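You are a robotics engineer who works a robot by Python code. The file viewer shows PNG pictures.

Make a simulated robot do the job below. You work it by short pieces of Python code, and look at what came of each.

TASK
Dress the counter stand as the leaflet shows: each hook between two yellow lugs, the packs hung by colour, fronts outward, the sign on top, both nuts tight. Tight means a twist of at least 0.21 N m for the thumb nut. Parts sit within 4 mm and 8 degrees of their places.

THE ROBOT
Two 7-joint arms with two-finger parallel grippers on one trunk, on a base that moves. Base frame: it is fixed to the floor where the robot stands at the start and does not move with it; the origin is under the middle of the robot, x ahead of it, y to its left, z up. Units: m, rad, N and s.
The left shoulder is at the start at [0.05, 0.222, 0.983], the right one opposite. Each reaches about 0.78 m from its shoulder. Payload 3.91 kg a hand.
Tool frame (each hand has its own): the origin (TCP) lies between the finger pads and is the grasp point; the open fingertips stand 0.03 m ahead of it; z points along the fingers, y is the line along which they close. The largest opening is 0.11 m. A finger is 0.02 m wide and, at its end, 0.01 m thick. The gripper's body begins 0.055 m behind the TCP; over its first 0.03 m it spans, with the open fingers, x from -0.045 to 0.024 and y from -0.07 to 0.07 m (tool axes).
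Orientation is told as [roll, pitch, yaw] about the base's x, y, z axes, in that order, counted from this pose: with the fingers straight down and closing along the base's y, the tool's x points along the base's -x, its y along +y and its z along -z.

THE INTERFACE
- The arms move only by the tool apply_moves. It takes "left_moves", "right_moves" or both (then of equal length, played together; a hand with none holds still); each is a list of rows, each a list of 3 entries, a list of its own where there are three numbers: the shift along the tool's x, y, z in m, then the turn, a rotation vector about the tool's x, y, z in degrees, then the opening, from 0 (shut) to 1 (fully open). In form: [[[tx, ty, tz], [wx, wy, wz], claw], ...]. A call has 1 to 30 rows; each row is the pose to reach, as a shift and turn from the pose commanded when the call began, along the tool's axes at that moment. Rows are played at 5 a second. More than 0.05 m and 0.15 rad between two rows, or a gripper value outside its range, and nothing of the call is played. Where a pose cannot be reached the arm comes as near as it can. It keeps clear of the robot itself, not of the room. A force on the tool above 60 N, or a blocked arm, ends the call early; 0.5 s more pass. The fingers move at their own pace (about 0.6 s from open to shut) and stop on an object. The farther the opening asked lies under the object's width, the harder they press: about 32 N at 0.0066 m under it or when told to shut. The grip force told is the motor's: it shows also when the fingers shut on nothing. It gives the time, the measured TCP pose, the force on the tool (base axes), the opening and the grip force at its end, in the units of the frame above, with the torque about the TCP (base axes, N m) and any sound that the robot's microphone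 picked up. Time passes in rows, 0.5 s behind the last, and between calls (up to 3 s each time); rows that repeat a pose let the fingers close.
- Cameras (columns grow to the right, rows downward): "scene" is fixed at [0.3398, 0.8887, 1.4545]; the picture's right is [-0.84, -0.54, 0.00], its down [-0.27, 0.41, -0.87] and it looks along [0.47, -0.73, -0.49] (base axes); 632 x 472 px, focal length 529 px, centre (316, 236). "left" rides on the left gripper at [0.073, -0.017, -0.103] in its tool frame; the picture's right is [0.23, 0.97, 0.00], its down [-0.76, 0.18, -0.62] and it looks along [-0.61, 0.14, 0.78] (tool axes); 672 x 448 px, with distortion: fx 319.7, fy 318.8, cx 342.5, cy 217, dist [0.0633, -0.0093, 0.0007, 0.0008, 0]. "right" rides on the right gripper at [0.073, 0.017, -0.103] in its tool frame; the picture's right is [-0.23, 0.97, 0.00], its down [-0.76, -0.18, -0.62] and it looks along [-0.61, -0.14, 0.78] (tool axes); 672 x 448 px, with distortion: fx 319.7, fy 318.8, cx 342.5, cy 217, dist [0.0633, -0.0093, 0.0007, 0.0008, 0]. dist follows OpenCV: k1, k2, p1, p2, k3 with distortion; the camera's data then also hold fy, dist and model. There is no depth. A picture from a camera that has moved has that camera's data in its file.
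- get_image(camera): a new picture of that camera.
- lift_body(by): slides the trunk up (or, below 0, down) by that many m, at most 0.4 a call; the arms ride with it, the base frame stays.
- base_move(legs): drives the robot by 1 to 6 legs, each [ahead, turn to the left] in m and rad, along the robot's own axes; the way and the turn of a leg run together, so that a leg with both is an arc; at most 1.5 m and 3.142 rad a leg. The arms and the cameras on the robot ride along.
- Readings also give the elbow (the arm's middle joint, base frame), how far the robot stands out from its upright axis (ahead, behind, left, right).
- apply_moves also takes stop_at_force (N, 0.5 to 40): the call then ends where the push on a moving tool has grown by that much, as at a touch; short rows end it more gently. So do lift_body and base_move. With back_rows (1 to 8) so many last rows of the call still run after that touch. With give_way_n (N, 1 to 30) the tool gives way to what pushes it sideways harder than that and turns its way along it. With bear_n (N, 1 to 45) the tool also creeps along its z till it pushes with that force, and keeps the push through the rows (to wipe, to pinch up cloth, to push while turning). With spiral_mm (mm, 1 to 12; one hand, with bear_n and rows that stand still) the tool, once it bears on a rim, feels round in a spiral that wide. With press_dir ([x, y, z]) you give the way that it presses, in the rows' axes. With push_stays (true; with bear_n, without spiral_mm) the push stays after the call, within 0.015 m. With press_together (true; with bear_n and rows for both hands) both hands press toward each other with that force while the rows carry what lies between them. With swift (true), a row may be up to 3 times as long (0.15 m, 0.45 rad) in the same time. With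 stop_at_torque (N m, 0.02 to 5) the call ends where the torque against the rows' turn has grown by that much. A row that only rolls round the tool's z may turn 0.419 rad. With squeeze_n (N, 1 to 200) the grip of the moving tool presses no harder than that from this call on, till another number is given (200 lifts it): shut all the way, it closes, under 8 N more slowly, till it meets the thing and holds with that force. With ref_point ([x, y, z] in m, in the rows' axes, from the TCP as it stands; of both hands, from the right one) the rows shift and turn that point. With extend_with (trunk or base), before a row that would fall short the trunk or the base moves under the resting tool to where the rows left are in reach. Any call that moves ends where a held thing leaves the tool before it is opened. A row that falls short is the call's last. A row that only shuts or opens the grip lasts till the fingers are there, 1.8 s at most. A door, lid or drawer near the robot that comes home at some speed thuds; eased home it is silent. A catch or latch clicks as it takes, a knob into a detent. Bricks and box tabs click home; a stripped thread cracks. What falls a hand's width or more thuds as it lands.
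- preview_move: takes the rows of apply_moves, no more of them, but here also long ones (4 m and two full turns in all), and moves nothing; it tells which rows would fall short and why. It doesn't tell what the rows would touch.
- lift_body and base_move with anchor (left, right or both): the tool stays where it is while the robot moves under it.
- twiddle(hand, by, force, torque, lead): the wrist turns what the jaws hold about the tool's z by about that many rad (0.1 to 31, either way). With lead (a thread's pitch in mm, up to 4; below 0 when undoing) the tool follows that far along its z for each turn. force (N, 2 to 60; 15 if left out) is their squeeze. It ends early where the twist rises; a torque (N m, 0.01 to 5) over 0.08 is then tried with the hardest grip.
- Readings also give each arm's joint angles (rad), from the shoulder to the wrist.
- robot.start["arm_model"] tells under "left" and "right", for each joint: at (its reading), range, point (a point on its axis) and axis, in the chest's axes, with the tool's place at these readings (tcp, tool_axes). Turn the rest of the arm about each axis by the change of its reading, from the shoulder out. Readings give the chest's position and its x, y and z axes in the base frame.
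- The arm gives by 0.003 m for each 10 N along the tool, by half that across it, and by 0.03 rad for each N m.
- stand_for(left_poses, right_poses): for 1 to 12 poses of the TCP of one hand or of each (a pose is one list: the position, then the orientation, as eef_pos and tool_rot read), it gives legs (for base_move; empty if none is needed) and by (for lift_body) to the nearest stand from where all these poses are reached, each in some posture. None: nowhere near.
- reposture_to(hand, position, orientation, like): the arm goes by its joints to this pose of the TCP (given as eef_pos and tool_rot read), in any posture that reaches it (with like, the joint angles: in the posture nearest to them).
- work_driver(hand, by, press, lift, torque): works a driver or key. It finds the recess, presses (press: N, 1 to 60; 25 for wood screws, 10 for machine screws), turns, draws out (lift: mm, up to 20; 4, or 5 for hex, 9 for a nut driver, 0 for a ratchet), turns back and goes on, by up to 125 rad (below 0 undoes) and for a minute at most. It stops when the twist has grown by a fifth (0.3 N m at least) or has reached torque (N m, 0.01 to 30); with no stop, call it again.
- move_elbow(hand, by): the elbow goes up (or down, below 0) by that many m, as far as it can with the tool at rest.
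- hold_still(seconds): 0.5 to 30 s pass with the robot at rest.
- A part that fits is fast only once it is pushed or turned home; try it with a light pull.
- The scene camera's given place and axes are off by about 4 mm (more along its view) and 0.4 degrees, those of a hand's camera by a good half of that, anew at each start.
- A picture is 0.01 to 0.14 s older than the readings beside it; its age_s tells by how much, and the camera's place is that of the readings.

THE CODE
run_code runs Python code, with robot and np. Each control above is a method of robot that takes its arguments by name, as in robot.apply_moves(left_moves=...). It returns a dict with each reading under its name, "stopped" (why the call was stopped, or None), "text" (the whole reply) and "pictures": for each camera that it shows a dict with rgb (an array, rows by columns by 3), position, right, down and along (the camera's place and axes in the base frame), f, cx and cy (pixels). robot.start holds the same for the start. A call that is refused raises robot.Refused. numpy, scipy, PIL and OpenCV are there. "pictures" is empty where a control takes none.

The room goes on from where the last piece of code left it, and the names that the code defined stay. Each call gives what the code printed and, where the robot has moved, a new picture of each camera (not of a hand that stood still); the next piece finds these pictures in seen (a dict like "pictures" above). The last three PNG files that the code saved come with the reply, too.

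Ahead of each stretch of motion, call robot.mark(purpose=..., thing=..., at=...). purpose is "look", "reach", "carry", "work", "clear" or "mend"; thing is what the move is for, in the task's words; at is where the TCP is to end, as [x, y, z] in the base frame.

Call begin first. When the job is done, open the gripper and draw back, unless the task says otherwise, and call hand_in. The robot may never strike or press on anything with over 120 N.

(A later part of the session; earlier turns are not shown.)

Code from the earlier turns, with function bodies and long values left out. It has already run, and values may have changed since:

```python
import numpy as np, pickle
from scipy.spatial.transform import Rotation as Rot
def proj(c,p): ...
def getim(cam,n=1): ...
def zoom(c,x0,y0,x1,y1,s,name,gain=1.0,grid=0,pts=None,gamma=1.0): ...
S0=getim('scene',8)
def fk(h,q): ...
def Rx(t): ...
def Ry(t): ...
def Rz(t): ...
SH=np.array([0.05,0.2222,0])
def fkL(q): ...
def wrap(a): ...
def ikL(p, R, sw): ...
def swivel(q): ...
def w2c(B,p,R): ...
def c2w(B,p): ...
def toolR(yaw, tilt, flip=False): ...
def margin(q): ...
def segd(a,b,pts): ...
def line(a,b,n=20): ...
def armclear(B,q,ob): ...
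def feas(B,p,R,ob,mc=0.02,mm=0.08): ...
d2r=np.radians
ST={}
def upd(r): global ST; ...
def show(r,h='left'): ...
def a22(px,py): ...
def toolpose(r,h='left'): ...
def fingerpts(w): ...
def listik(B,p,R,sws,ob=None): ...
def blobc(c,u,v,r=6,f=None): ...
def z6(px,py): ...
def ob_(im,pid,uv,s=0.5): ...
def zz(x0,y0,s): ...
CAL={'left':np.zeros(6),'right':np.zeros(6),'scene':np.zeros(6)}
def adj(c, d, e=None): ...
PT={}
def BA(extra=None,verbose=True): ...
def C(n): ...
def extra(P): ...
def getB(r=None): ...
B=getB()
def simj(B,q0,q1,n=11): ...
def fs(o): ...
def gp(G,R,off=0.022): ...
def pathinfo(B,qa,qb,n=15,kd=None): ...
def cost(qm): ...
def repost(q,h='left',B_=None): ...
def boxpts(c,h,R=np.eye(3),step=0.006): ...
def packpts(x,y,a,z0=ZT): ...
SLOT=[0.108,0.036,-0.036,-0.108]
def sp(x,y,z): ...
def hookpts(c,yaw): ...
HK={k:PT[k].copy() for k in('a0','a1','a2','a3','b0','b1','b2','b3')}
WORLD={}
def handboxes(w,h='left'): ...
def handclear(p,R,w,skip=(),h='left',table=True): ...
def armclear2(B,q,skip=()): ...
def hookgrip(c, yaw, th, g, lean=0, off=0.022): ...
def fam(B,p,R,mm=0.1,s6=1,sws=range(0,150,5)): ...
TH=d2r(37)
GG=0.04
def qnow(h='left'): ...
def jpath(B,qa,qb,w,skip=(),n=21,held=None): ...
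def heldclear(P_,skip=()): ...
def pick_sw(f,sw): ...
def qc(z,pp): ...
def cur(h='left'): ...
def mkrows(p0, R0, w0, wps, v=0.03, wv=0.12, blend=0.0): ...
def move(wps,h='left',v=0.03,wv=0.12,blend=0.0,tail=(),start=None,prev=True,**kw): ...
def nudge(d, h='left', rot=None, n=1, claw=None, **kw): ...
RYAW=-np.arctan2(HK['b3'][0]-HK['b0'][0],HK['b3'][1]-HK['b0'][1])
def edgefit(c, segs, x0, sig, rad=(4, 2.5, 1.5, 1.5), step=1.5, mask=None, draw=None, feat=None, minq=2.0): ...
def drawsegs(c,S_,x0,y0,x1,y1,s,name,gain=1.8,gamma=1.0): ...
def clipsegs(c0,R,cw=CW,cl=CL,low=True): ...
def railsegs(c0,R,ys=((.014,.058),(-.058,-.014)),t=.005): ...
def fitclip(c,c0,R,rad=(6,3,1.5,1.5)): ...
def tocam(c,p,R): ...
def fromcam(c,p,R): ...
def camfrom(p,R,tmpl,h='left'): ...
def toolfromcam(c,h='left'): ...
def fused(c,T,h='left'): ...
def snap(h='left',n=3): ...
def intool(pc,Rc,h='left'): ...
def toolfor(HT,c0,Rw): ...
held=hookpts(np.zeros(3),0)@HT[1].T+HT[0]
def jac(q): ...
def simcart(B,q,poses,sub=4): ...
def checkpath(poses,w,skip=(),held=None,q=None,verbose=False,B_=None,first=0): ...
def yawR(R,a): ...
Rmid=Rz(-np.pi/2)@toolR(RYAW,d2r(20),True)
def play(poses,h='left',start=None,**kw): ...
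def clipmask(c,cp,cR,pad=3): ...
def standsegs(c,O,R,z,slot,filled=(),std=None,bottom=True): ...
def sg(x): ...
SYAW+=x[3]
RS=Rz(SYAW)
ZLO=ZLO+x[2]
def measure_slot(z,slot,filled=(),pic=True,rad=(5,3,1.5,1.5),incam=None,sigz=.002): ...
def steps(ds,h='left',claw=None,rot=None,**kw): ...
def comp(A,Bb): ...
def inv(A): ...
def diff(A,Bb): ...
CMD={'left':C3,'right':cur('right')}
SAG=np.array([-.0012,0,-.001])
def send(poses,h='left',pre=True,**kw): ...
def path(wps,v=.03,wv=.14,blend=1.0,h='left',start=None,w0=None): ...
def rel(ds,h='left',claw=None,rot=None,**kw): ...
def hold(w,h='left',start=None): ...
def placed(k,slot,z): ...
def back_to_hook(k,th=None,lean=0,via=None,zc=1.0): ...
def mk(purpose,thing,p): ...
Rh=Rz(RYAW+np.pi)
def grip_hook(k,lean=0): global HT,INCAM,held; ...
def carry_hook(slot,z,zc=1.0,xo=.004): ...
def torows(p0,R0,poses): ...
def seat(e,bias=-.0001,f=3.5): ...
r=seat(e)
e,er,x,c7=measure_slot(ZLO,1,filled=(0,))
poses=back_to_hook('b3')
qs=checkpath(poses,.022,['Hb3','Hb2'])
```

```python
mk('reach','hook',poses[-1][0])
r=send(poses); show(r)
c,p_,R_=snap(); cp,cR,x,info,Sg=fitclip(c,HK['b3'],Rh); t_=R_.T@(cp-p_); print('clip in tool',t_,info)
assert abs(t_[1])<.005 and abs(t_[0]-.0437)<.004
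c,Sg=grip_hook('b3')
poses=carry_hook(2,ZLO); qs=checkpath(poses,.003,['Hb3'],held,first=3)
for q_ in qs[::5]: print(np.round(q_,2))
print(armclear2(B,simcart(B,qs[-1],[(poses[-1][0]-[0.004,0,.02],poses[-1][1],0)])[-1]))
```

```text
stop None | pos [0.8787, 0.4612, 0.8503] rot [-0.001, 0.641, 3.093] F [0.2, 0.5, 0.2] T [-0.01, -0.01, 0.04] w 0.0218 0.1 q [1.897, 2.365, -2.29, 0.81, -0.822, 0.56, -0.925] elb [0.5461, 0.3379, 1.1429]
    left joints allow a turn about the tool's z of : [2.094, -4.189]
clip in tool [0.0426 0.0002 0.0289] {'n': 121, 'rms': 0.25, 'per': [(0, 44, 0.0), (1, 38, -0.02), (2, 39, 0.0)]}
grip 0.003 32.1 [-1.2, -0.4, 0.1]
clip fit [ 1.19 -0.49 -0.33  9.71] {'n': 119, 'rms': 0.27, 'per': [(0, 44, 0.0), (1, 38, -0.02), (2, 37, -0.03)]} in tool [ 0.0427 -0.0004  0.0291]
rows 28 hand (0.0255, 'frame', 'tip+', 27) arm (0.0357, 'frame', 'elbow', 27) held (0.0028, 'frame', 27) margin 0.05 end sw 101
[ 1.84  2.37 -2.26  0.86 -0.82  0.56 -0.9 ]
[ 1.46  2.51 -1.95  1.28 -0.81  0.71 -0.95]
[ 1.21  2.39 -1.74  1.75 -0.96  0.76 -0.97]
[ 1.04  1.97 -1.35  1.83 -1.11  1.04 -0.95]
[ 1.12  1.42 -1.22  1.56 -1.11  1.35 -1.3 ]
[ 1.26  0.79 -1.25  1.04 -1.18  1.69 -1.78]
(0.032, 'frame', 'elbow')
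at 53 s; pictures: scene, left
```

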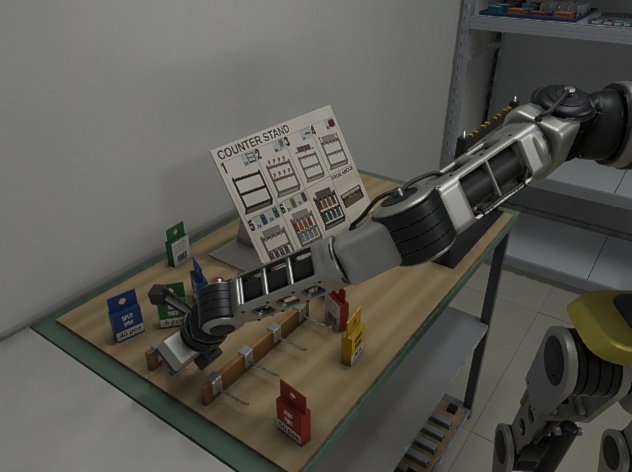

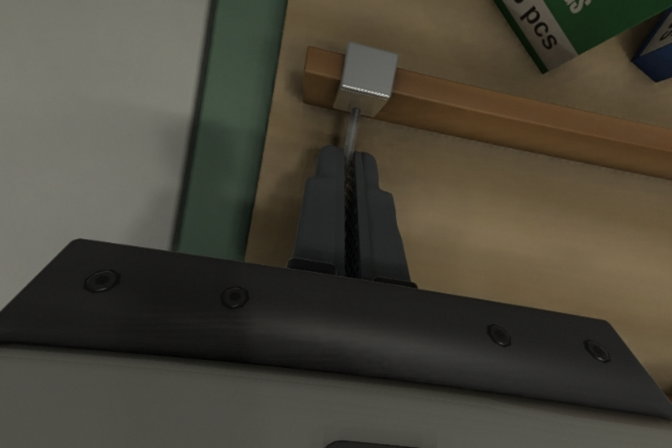

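```python
mk('carry','hook',poses[-1][0]-[0.004,0,.02])
r=send(poses[:-4]); show(r); print(np.degrees(swivel(qnow())),np.round(qs[-5],2))
qs=checkpath(poses[-4:]+[(poses[-1][0]-[0.004,0,.02],poses[-1][1],0)],.003,['Hb3'])
if armclear2(getB(),qs[-1])[0]>.025:
    r=send(poses[-4:]); show(r)
    e,er,x,c7=measure_slot(ZLO,2,filled=(0,1))
```

```text
stop None | pos [0.7535, -0.251, 1.0008] rot [0.007, 0.623, 0.332] F [0.5, -0.4, 1.0] T [0.01, -0.02, 0.01] w 0.003 31.8 q [1.232, 1.033, -1.246, 1.227, -1.119, 1.564, -1.599] elb [0.7438, 0.0458, 1.165]
    left joints allow a turn about the tool's z of : [1.396, -4.712]
97.03515255286273 [ 1.22  1.01 -1.21  1.2  -1.14  1.59 -1.6 ]
rows 5 hand (0.0215, 'frame', 'tip+', 4) arm (0.0339, 'frame', 'elbow', 4) held (9,) margin 0.32 end sw 99
stop None | pos [0.6874, -0.3099, 0.9827] rot [-0.003, 0.638, -0.047] F [9.9, 1.1, 4.2] T [0.01, 0.04, -0.18] w 0.003 31.7 q [1.262, 0.737, -1.283, 1.072, -1.187, 1.688, -1.803] elb [0.7218, -0.0362, 1.1487]
    left joints allow a turn about the tool's z of : [1.222, -4.887]
slip [0.14 0.22 1.73] stand [ 2.68  0.16  1.61 -3.85] 157 0.58 | err mm [ 6.72  2.47 20.19] deg [-0.13 -0.16  0.11]
at 60 s; pictures: scene, left, a.png
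```

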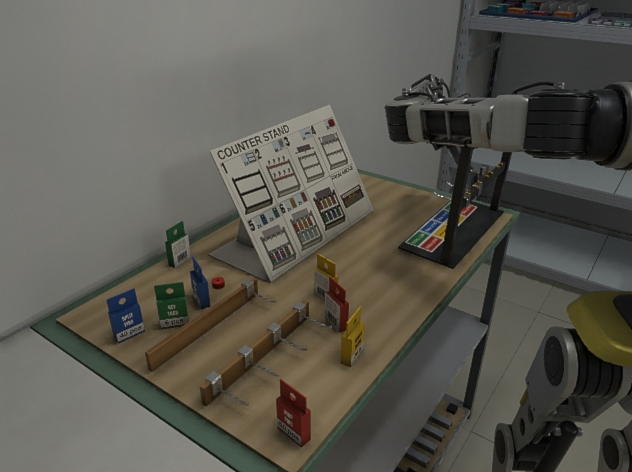

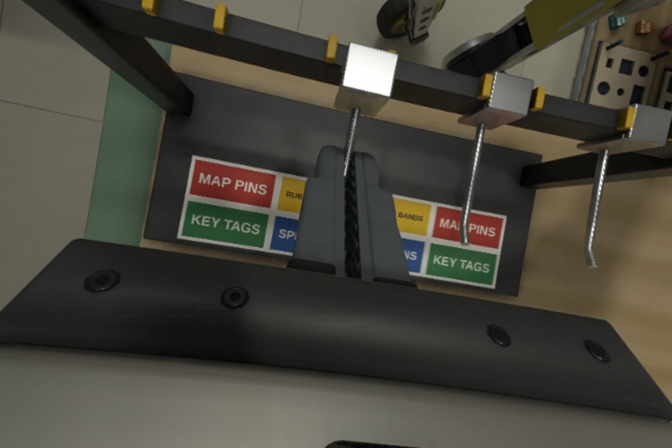

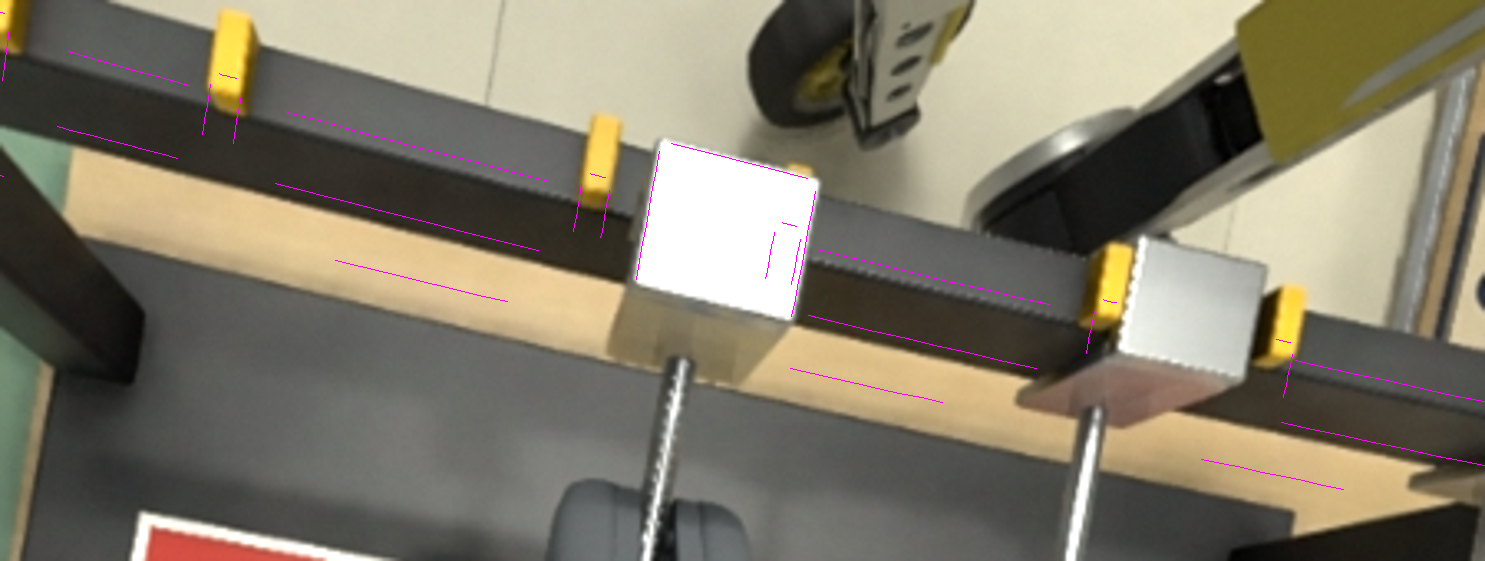

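```python
S7=getim('scene',4); cS7=adj(S7,CAL['scene']); print(ST['chest position'],ST['chest axes'],CMD['left'][0],cur()[0])
f_=fkL(qnow()); Bn=getB()
pts=np.array([c2w(Bn,f_[2]),c2w(Bn,f_[3]),c2w(Bn,SH),PT['studL'],PT['studR'],sp(0,.159,.817),sp(0,-.159,.817),PT['lab_fl'],PT['lab_br']])
zoom(S7,370,60,632,280,5.5,'a.png',1.8,10,proj(cS7,pts))
zoom(S0,370,60,632,280,5.5,'b.png',1.8,10,proj(cS7,pts))
print(pts, armclear2(Bn,qnow()), handclear(*cur(),.003,['Hb3']))
```

```text
[0.2327, -0.0005, 1.2166] [[0.4929, -0.8701, -0.0003], [0.8701, 0.4929, -0.001], [0.001, 0.0003, 1.0]] [ 0.6833 -0.3114  0.9809] [ 0.6874 -0.3099  0.9827]
[[ 0.7228 -0.0378  1.1511]
 [ 0.8013 -0.315   1.1343]
 [ 0.4507  0.0655  1.2166]
 [ 0.6343 -0.1127  1.1226]
 [ 0.618  -0.4292  1.1232]
 [ 0.6353 -0.1146  0.817 ]
 [ 0.6209 -0.4323  0.817 ]
 [ 0.7426 -0.1335  0.8192]
 [ 0.6613 -0.4186  0.8191]] (0.039, 'frame', 'elbow') (0.0296, 'frame', 'tip+')
at 60 s; pictures: a.png, b.png
```

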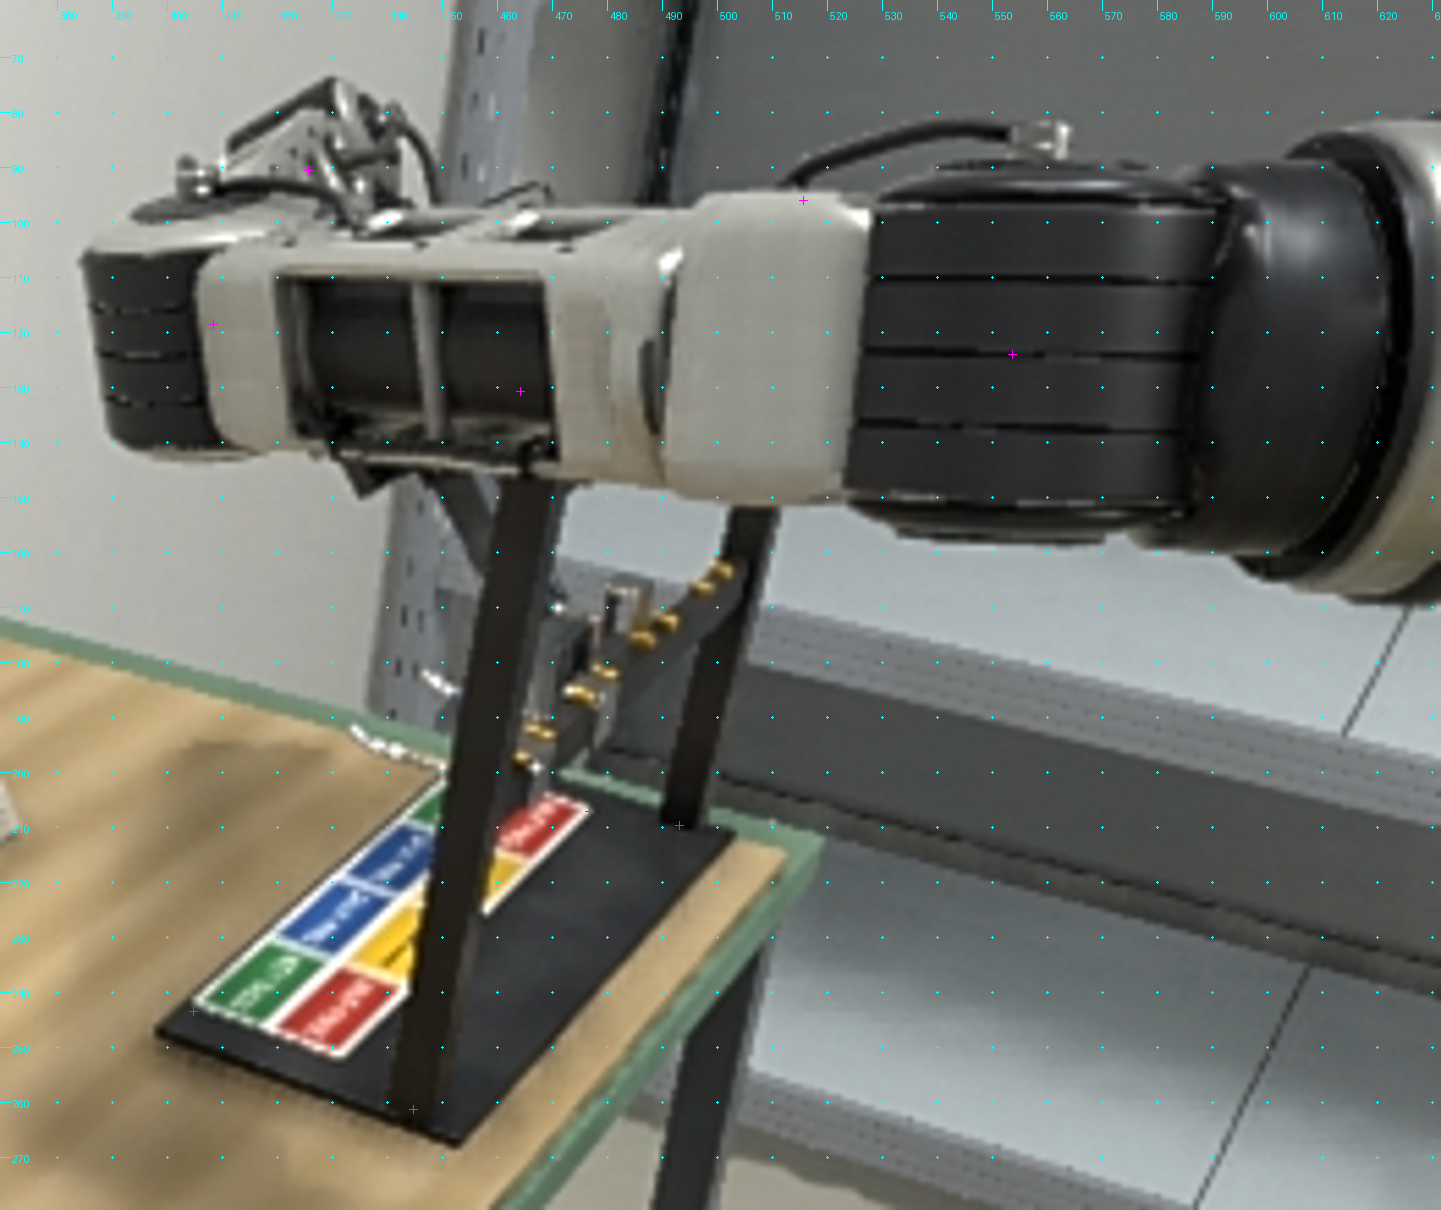

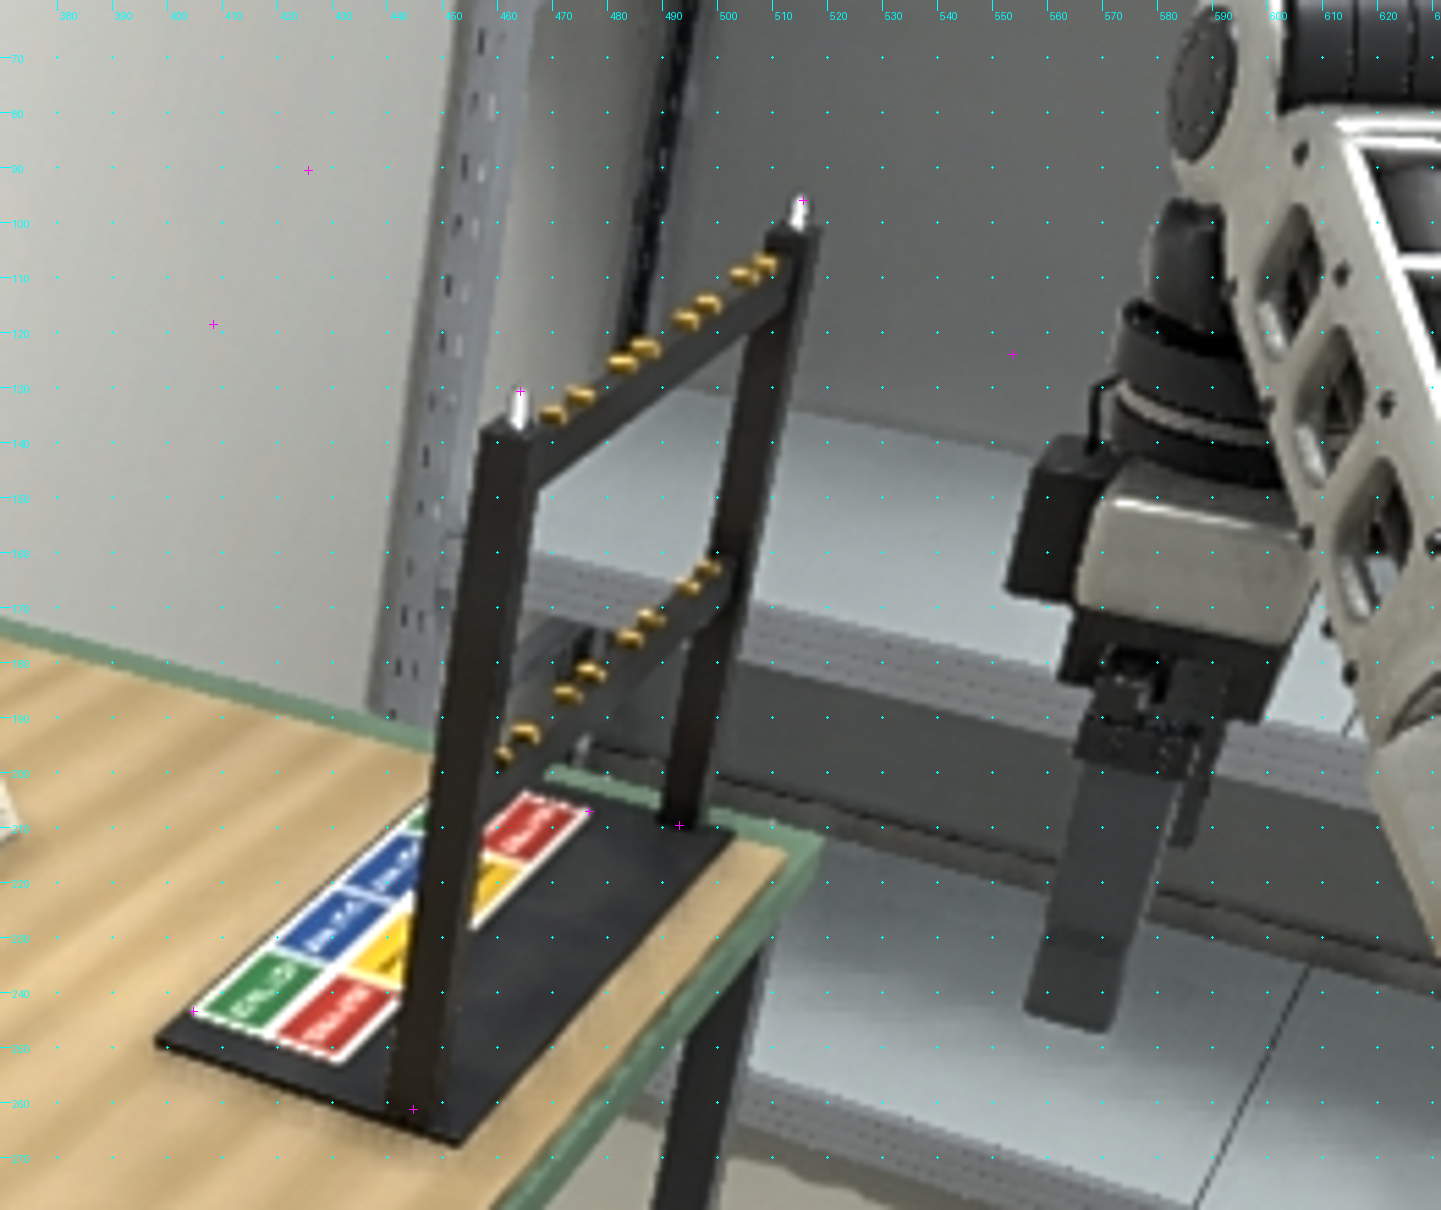

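```python
mk('mend','hook',CMD['left'][0]+[.012,0,.011])
r=rel([RS@[x_,-.0005,0] for x_ in(.003,.006,.009,.012)]+[RS@[.0125,-.0005,.005],RS@[.012,-.0005,.011]]); show(r)
e,er,x,c7=measure_slot(ZLO,2,filled=(0,1))
S8=getim('scene',4); zoom(S8,370,60,632,280,5.5,'b.png',1.8,10,proj(cS7,pts))
```

```text
stop None | pos [0.6942, -0.312, 0.9921] rot [-0.002, 0.642, -0.045] F [-0.7, -0.1, -0.8] T [0.0, 0.01, -0.02] w 0.003 31.9 q [1.285, 0.724, -1.278, 1.031, -1.183, 1.717, -1.813] elb [0.7213, -0.0415, 1.1535]
    left joints allow a turn about the tool's z of : [1.222, -4.887]
slip [0.14 0.11 5.86] stand [ 1.09  0.12  1.37 -1.62] 802 0.21 | err mm [14.42 -0.16 30.39] deg [-0.08  0.06  0.33]
at 62 s; pictures: scene, left, a.png, b.png
```

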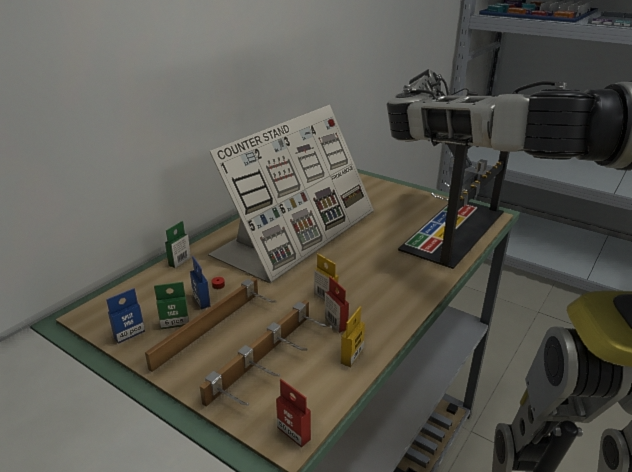

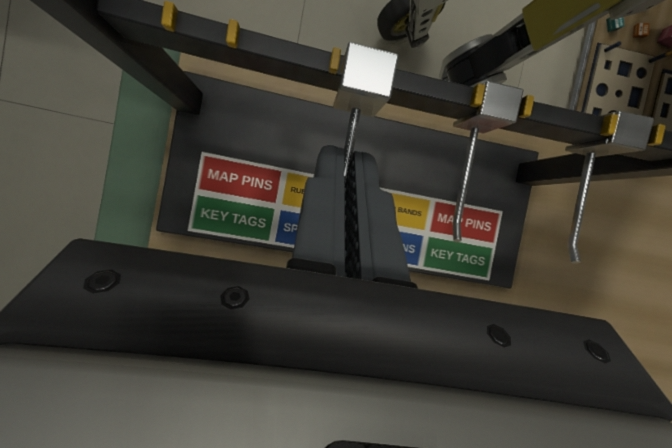

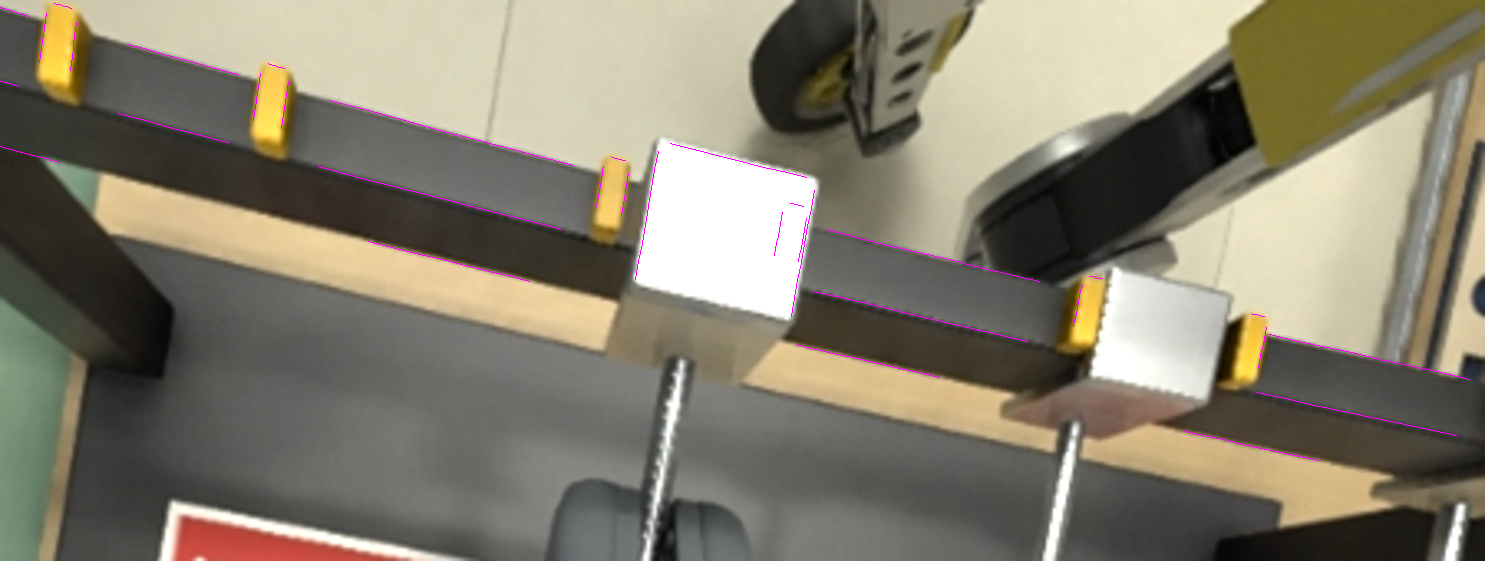

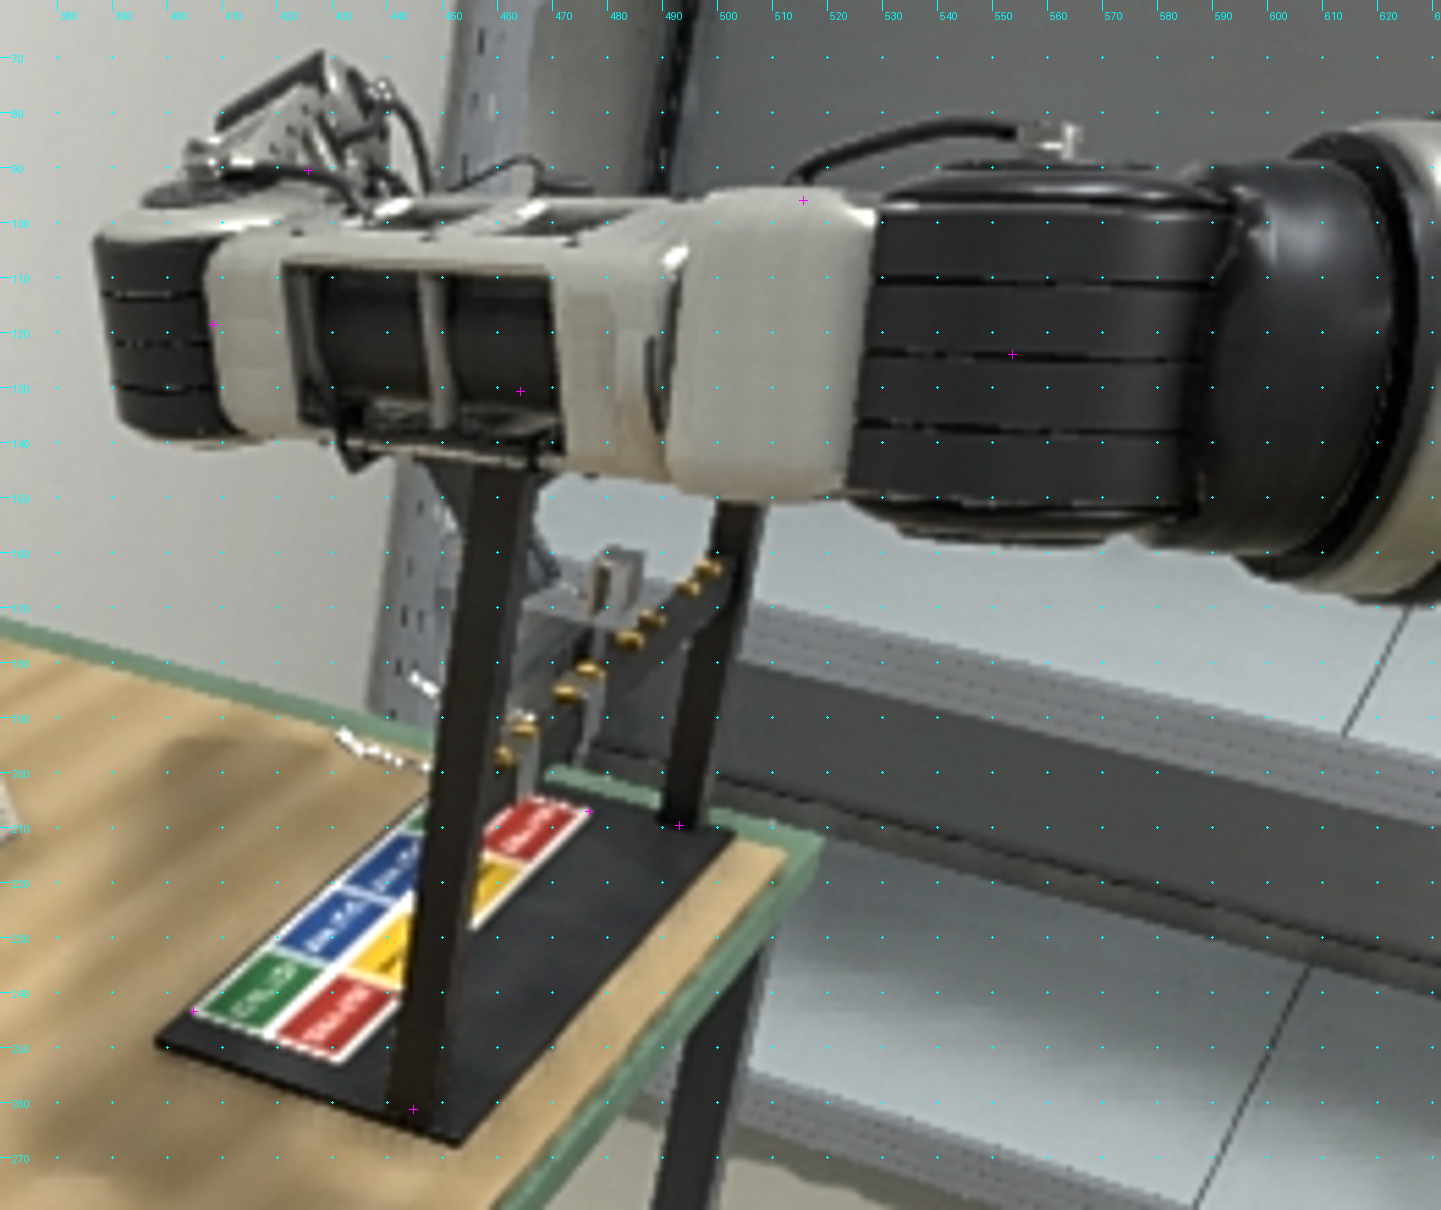

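```python
def hookpts(c,yaw):
    R=Rz(yaw)
    return np.vstack([boxpts(c+R@[.007,0,-.014],[.0015,.01,.014],R),boxpts(c+R@[-.007,0,-.0105],[.0015,.01,.0105],R),boxpts(c-[0,0,.0015],[.0085,.01,.0015],R),line(c+R@[.008,0,-.0195],c+R@[.061,0,-.0195],14),line(c+R@[.061,0,-.0195],c+R@[.074,0,-.0135],5)])
d=np.array([.002,0,.026])-e
mk('carry','hook',CMD['left'][0]-RS@e)
r=rel([RS@(d*[.5,1,.2]),RS@(d*[.85,1,.6]),RS@d]); show(r)
e,er,x,c7=measure_slot(ZLO,2,filled=(0,1))
def seat(e,bias=-.0001,f=3.0):
    d=np.array([bias,0,0])-e; mk('carry','hook',CMD['left'][0]+RS@d)
    zs=np.linspace(-.002,d[2]+.0003,7)
    r=rel([RS@[d[0],d[1],z_] for z_ in zs],stop_at_force=f); show(r); return r
if abs(e[0])<.004 and abs(e[1])<.002:
    r=seat(e); e,er,x,c7=measure_slot(ZLO,2,filled=(0,1))
```

```text
stop None | pos [0.6801, -0.3106, 0.9855] rot [-0.002, 0.642, -0.045] F [-0.1, -1.0, -0.6] T [0.0, -0.03, 0.02] w 0.003 32.4 q [1.264, 0.74, -1.276, 1.098, -1.182, 1.684, -1.775] elb [0.7229, -0.0418, 1.1497]
    left joints allow a turn about the tool's z of : [1.222, -4.887]
slip [0.14 0.09 6.43] stand [ 0.93  1.75  0.79 -0.37] 860 0.22 | err mm [ 1.49  0.26 25.37] deg [-0.05  0.01  0.31]
stop None | pos [0.6794, -0.3118, 0.9623] rot [-0.001, 0.646, -0.045] F [0.2, 0.8, -0.8] T [0.02, 0.04, -0.02] w 0.003 31.8 q [1.225, 0.721, -1.285, 1.066, -1.197, 1.651, -1.813] elb [0.7198, -0.0395, 1.1423]
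    left joints allow a turn about the tool's z of : [1.222, -4.887]
slip [0.14 0.09 7.79] stand [ 0.73  0.54  0.46 -0.91] 843 0.22 | err mm [ 0.56 -0.61  1.43] deg [-0.05  0.21  0.41]
at 64 s; pictures: scene, left, a.png
```

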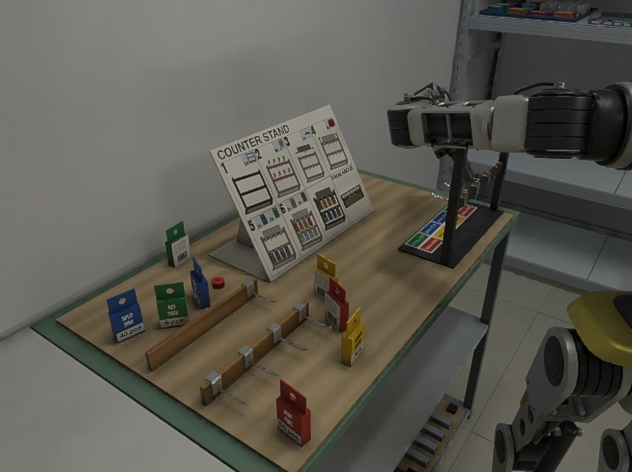

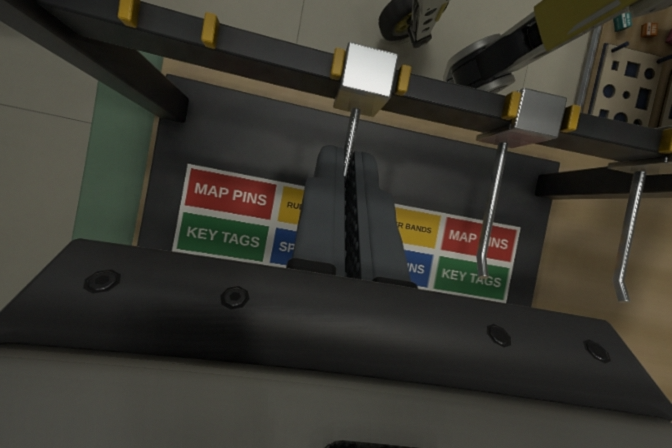

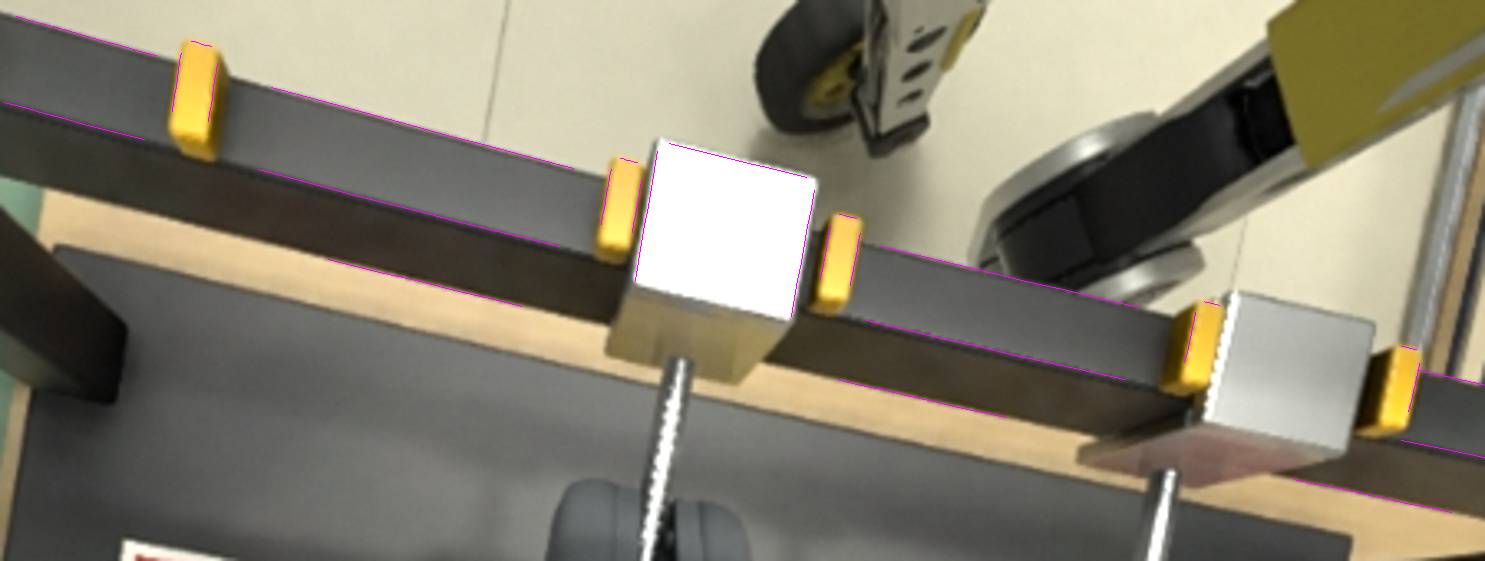

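```python
placed('b3',2,ZLO); placed('b1',0,ZLO); placed('b2',1,ZLO)
for k in('a0','a1','a2','a3','b0'): WORLD['H'+k]=hookpts(HK[k],RYAW+np.pi)
B=getB()
for lean in(0,-10,-15,-20):
    p,R=hookgrip(HK['b0'],RYAW+np.pi,TH,GG,d2r(lean)); p2,R2=hookgrip(sp(0,SLOT[3],ZLO+.003),SYAW,TH,GG,d2r(lean)); f=fam(B,p2,R2)
    print(lean,np.round(p-0.19*R[:,2],3),handclear(p,R,.02,['Hb0'],table=False),handclear(p,R,.02,['Hb0']),fs(fam(B,p,R)),handclear(p2,R2,.02),[(s[0],armclear2(B,s[1])[0]) for s in f[::3]])
for hd in(-70,-80,-90):
    Bt=(B[0],B[1],d2r(hd),B[3]); p2,R2=hookgrip(sp(0,SLOT[3],ZLO+.003),SYAW,TH,GG); f=fam(Bt,p2,R2)
    print(hd,[(s[0],armclear2(Bt,s[1])[0]) for s in f[::3]])
```

```text
0 [0.753 0.242 1.003] (0.0144, 'Ha0', 'box') (0.0113, 'table', 'tip+') 20..80 (0.0195, 'frame', 'cam') [(40, 0.0153), (55, 0.0058), (70, -0.0047), (85, -0.0158), (100, -0.0268), (115, -0.0368), (130, -0.044), (145, -0.0526)]
-10 [0.752 0.213 1.   ] (0.0109, 'Pr2', 'wrist') (0.008, 'table', 'tip+') 65..80 (0.0218, 'frame', 'tip+') [(45, 0.041), (60, 0.0292), (75, 0.0162), (90, 0.0028), (105, -0.016), (120, -0.0344), (135, -0.0504)]
-15 [0.751 0.198 0.997] (0.0045, 'Pr2', 'box') (0.0045, 'Pr2', 'box') 80..85 (0.0218, 'frame', 'tip-') [(45, 0.0519), (60, 0.0408), (75, 0.0288), (90, 0.013), (105, -0.0048), (120, -0.0211), (135, -0.0381)]
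-20 [0.75  0.184 0.992] (0.0, 'Pr2', 'box') (0.0, 'Pr2', 'box') -- (0.0218, 'frame', 'tip-') [(45, 0.0611), (60, 0.0511), (75, 0.04), (90, 0.0236), (105, 0.0075), (120, -0.007), (135, -0.025)]
-70 [(45, 0.0523), (60, 0.038), (75, 0.0221), (90, 0.0049), (105, -0.0127), (120, -0.0336)]
-80 [(55, 0.0538), (70, 0.0356), (85, 0.0158), (100, -0.0047), (115, -0.0273), (130, -0.0489)]
-90 [(65, 0.0444), (80, 0.0213), (95, -0.0033), (110, -0.0271)]
at 64 s; pictures: none, as the robot has not moved
```

```python
def back_to_hook(k,th=None,lean=0,zc=1.0,zin=.965):
    p0,R0=CMD['left']; p,R=hookgrip(HK[k],RYAW+np.pi,th or TH,GG,lean); p=p-SAG*[0.5,0,1]
    o=p0-0.03*R0[:,2]+[0,0,.005]
    wps=[(o,R0,.2),(np.array([.785,o[1]+.08,max(zc,o[2])]),Rz(.4)@R0,.2),(np.array([.84,.02,max(zc,1.0)+.01]),Rmid,.2),(np.array([p[0]+.005,p[1]-.015,zin]),Rz(-.15)@R,.2),(p+[0,0,.03]-.004*R[:,2],R,.2),(p,R,.2)]
    return hold(.2)+path(wps,[.02,.04,.045,.045,.03,.013],w0=.2)
poses=back_to_hook('b0',zin=.975); qs=checkpath(poses,.022,['Hb3','Hb0'],verbose=True)
```

```text
0 [ 0.681 -0.312  0.962] [ 1.23  0.72 -1.29  1.06 -1.2   1.65 -1.82] sw100 (0.0236, 'frame', 'tip+') (0.031, 'frame', 'elbow') (9,)
1 [ 0.692 -0.311  0.978] [ 1.26  0.72 -1.28  1.03 -1.19  1.69 -1.82] sw101 (0.0342, 'frame', 'tip+') (0.0343, 'frame', 'elbow') (9,)
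2 [ 0.709 -0.301  0.99 ] [ 1.27  0.77 -1.27  1.04 -1.18  1.7  -1.8 ] sw101 (0.0411, 'Hb2', 'tip+') (0.0483, 'frame', 'elbow') (9,)
3 [ 0.734 -0.28   0.995] [ 1.26  0.87 -1.25  1.08 -1.16  1.68 -1.76] sw100 (0.0312, 'Hb2', 'tip+') (0.0737, 'frame', 'elbow') (9,)
4 [ 0.762 -0.253  0.998] [ 1.23  0.98 -1.23  1.12 -1.13  1.64 -1.71] sw98 (0.0418, 'Hb2', 'tip+') (0.103, 'frame', 'elbow') (9,)
5 [ 0.782 -0.226  1.   ] [ 1.2   1.09 -1.21  1.19 -1.11  1.58 -1.64] sw96 (0.0617, 'Hb2', 'tip+') (0.1285, 'frame', 'upper') (9,)
6 [ 0.793 -0.198  1.001] [ 1.17  1.22 -1.21  1.29 -1.09  1.51 -1.55] sw94 (0.0671, 'Hb1', 'tip+') (0.1319, 'leaf', 'fore') (9,)
7 [ 0.799 -0.169  1.003] [ 1.14  1.34 -1.21  1.41 -1.08  1.43 -1.44] sw91 (0.0686, 'Hb1', 'tip+') (0.1398, 'leaf', 'fore') (9,)
8 [ 0.805 -0.14   1.004] [ 1.11  1.46 -1.22  1.5  -1.08  1.35 -1.35] sw87 (0.0792, 'Hb1', 'tip+') (0.1484, 'leaf', 'fore') (9,)
9 [ 0.811 -0.112  1.005] [ 1.09  1.57 -1.24  1.58 -1.08  1.28 -1.26] sw84 (0.0963, 'Hb1', 'tip+') (0.1576, 'leaf', 'fore') (9,)
10 [ 0.818 -0.083  1.006] [ 1.07  1.68 -1.26  1.65 -1.08  1.21 -1.18] sw80 (0.1171, 'Hb1', 'tip+') (0.167, 'leaf', 'fore') (9,)
11 [ 0.824 -0.054  1.007] [ 1.06  1.78 -1.28  1.7  -1.09  1.15 -1.1 ] sw77 (0.1208, 'leaf', 'housing') (0.1764, 'leaf', 'fore') (9,)
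12 [ 0.83  -0.025  1.008] [ 1.04  1.87 -1.31  1.75 -1.1   1.09 -1.02] sw74 (0.1224, 'leaf', 'housing') (0.1857, 'leaf', 'fore') (9,)
13 [0.836 0.003 1.009] [ 1.03  1.95 -1.33  1.78 -1.12  1.04 -0.93] sw72 (0.1249, 'leaf', 'housing') (0.1944, 'leaf', 'fore') (9,)
14 [0.841 0.027 1.008] [ 1.02  2.02 -1.37  1.81 -1.12  0.96 -0.86] sw69 (0.1243, 'leaf', 'tip-') (0.2019, 'leaf', 'fore') (9,)
15 [0.844 0.047 1.005] [ 1.02  2.09 -1.42  1.84 -1.12  0.87 -0.79] sw66 (0.1123, 'Py1', 'tip+') (0.209, 'leaf', 'fore') (9,)
16 [0.847 0.066 1.002] [ 1.02  2.15 -1.48  1.87 -1.13  0.78 -0.71] sw64 (0.0981, 'Py1', 'tip+') (0.2106, 'frame', 'upper') (9,)
17 [0.851 0.085 0.999] [ 1.02  2.2  -1.53  1.89 -1.14  0.68 -0.63] sw61 (0.0852, 'Py1', 'tip+') (0.2106, 'frame', 'upper') (9,)
18 [0.854 0.104 0.995] [ 1.    2.24 -1.57  1.9  -1.15  0.59 -0.53] sw58 (0.0741, 'Py1', 'tip+') (0.2106, 'frame', 'upper') (9,)
19 [0.857 0.122 0.992] [ 0.98  2.27 -1.62  1.92 -1.17  0.49 -0.43] sw55 (0.0655, 'Py1', 'tip+') (0.2088, 'Pr2', 'fore') (9,)
20 [0.86  0.141 0.989] [ 0.94  2.3  -1.65  1.92 -1.19  0.39 -0.31] sw51 (0.061, 'Py1', 'tip+') (0.2019, 'Pr2', 'fore') (9,)
21 [0.863 0.16  0.986] [ 0.87  2.31 -1.68  1.93 -1.22  0.27 -0.17] sw46 (0.0612, 'Py1', 'tip+') (0.1959, 'Pr2', 'fore') (9,)
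22 [0.866 0.179 0.982] [ 0.75  2.31 -1.7   1.93 -1.23  0.13 -0.01] sw38 (0.0671, 'Py1', 'tip+') (0.1905, 'Pr2', 'fore') (9,)
23 [0.869 0.198 0.979] [ 0.56  2.3  -1.69  1.92 -1.18 -0.05  0.13] sw28 (0.0776, 'Py1', 'tip+') (0.1855, 'Pr2', 'fore') (9,)
24 [0.871 0.214 0.971] [ 0.42  2.27 -1.69  1.91 -1.05 -0.19  0.16] sw19 (0.0848, 'Py1', 'fin+') (0.176, 'Pr2', 'fore') (9,)
25 [0.871 0.224 0.952] [ 0.32  2.2  -1.7   1.9  -0.92 -0.29  0.14] sw13 (0.0777, 'Pr2', 'box') (0.1568, 'Pr2', 'fore') (9,)
26 [0.869 0.23  0.924] [ 0.25  2.11 -1.7   1.87 -0.81 -0.38  0.11] sw9 (0.0568, 'Pr2', 'box') (0.1294, 'Pr2', 'fore') (9,)
27 [0.867 0.234 0.898] [ 0.22  2.03 -1.7   1.83 -0.73 -0.44  0.09] sw6 (0.0386, 'railb', 'tip-') (0.1037, 'Pr2', 'fore') (9,)
28 [0.866 0.236 0.878] [ 0.2   1.96 -1.71  1.79 -0.69 -0.47  0.07] sw5 (0.0268, 'railb', 'tip-') (0.0848, 'Pr2', 'fore') (9,)
29 [0.867 0.236 0.864] [ 0.2   1.92 -1.71  1.76 -0.68 -0.48  0.07] sw4 (0.024, 'railb', 'tip+') (0.0721, 'Pr2', 'fore') (9,)
30 [0.868 0.236 0.852] [ 0.2   1.87 -1.72  1.72 -0.68 -0.5   0.07] sw4 (0.0153, 'Ha0', 'box') (0.0606, 'Pr2', 'fore') (9,)
rows 31 hand (0.0153, 'Ha0', 'box', 30) arm (0.031, 'frame', 'elbow', 0) held (9,) margin 0.25 end sw 4
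at 64 s; pictures: none, as the robot has not moved
```

```python
def tiltR(R,dth,yaw):
    # R made more upright by dth about the horizontal axis across direction yaw
    ax=Rz(yaw)@[0,1,0]; return Rot.from_rotvec(ax*dth).as_matrix()@R
def back_to_hook(k,th=None,lean=0,zc=1.0,zin=.965,up=0.,dy=-.15,yo=-.015,xo=.005):
    p0,R0=CMD['left']; p,R=hookgrip(HK[k],RYAW+np.pi,th or TH,GG,lean); p=p-SAG*[0.5,0,1]
    o=p0-0.03*R0[:,2]+[0,0,.005]
    wps=[(o,R0,.2),(np.array([.785,o[1]+.07,max(zc,o[2])]),Rz(.3)@R0,.2),(np.array([.84,.02,max(zc,1.0)+.01]),Rmid,.2),(np.array([p[0]+xo,p[1]+yo,zin]),Rz(dy)@tiltR(R,up,RYAW),.2),(p+[0,0,.03]-.004*R[:,2],Rz(dy*.15)@tiltR(R,up*.3,RYAW),.2),(p,R,.2)]
    return hold(.2)+path(wps,[.02,.04,.045,.045,.03,.013],w0=.2)
for up,dy,yo in[(.3,-.15,0),(.3,-.4,0),(.15,-.5,0),(0,-.6,.01),(.3,-.6,.01)]:
    poses=back_to_hook('b0',up=up,dy=dy,yo=yo,zin=.96); print(up,dy); qs=checkpath(poses,.022,['Hb3','Hb0']); print('   q6',np.round([q_[5] for q_ in qs[-10:]],2),np.round(qs[-1],2))
```

```text
0.3 -0.15
rows 30 hand (0.0153, 'Ha0', 'box', 29) arm (0.031, 'frame', 'elbow', 0) held (9,) margin 0.30 end sw -2
   q6 [ 0.63  0.57  0.52  0.48  0.37  0.12 -0.28 -0.42 -0.49 -0.55] [-0.07  1.87 -1.53  1.72 -0.72 -0.55  0.2 ]
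0.3 -0.4
rows 29 hand (0.0153, 'Ha0', 'box', 28) arm (0.031, 'frame', 'elbow', 0) held (9,) margin 0.30 end sw 4
   q6 [ 0.7   0.65  0.61  0.55  0.41  0.15 -0.19 -0.34 -0.43 -0.49] [ 0.2   1.87 -1.72  1.72 -0.68 -0.49  0.07]
0.15 -0.5
rows 29 hand (0.0153, 'Ha0', 'box', 28) arm (0.031, 'frame', 'elbow', 0) held (9,) margin 0.26 end sw 12
   q6 [ 0.64  0.58  0.52  0.43  0.26  0.01 -0.21 -0.32 -0.38 -0.43] [ 0.51  1.9  -1.93  1.72 -0.6  -0.43 -0.11]
0 -0.6
rows 29 hand (0.0153, 'Ha0', 'box', 28) arm (0.031, 'frame', 'elbow', 0) held (9,) margin 0.18 end sw 20
   q6 [ 0.61  0.56  0.51  0.4   0.21 -0.03 -0.21 -0.3  -0.34 -0.38] [ 0.8   1.94 -2.1   1.72 -0.46 -0.38 -0.35]
0.3 -0.6
rows 29 hand (0.0153, 'Ha0', 'box', 28) arm (0.031, 'frame', 'elbow', 0) held (9,) margin 0.30 end sw 9
   q6 [ 0.74  0.7   0.64  0.53  0.34  0.1  -0.15 -0.29 -0.38 -0.45] [ 0.41  1.89 -1.86  1.72 -0.63 -0.45 -0.04]
at 64 s; pictures: none, as the robot has not moved
```

```python
poses=back_to_hook('b0',up=0,dy=-.6,yo=.005,zin=.96)
mk('reach','hook',poses[-1][0])
r=send(poses); show(r); print(np.degrees(swivel(qnow())))
c,p_,R_=snap(); cp,cR,x,info,Sg=fitclip(c,HK['b0'],Rh); t_=R_.T@(cp-p_); print('clip in tool',t_,info)
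assert abs(t_[1])<.005 and abs(t_[0]-.0437)<.004
c,Sg=grip_hook('b0')
```

```text
stop None | pos [0.8667, 0.2357, 0.8491] rot [0.003, 0.65, 3.097] F [-0.2, -0.7, 0.8] T [0.01, -0.01, 0.0] w 0.0218 0.1 q [0.794, 1.936, -2.101, 1.724, -0.468, -0.391, -0.34] elb [0.6604, 0.2702, 1.2743]
    left joints allow a turn about the tool's z of : [3.316, -5.585]
19.505077154618558
clip in tool [ 0.0445 -0.0017  0.0295] {'n': 121, 'rms': 0.27, 'per': [(0, 44, 0.02), (1, 38, -0.04), (2, 39, 0.0)]}
grip 0.0029 32.4 [-0.2, -0.4, 0.4]
clip fit [-0.02 -0.87 13.58  9.56] {'n': 118, 'rms': 0.23, 'per': [(0, 44, 0.01), (1, 38, 0.03), (2, 36, -0.02)]} in tool [ 0.0441 -0.001   0.03  ]
at 71 s; pictures: scene, left
```

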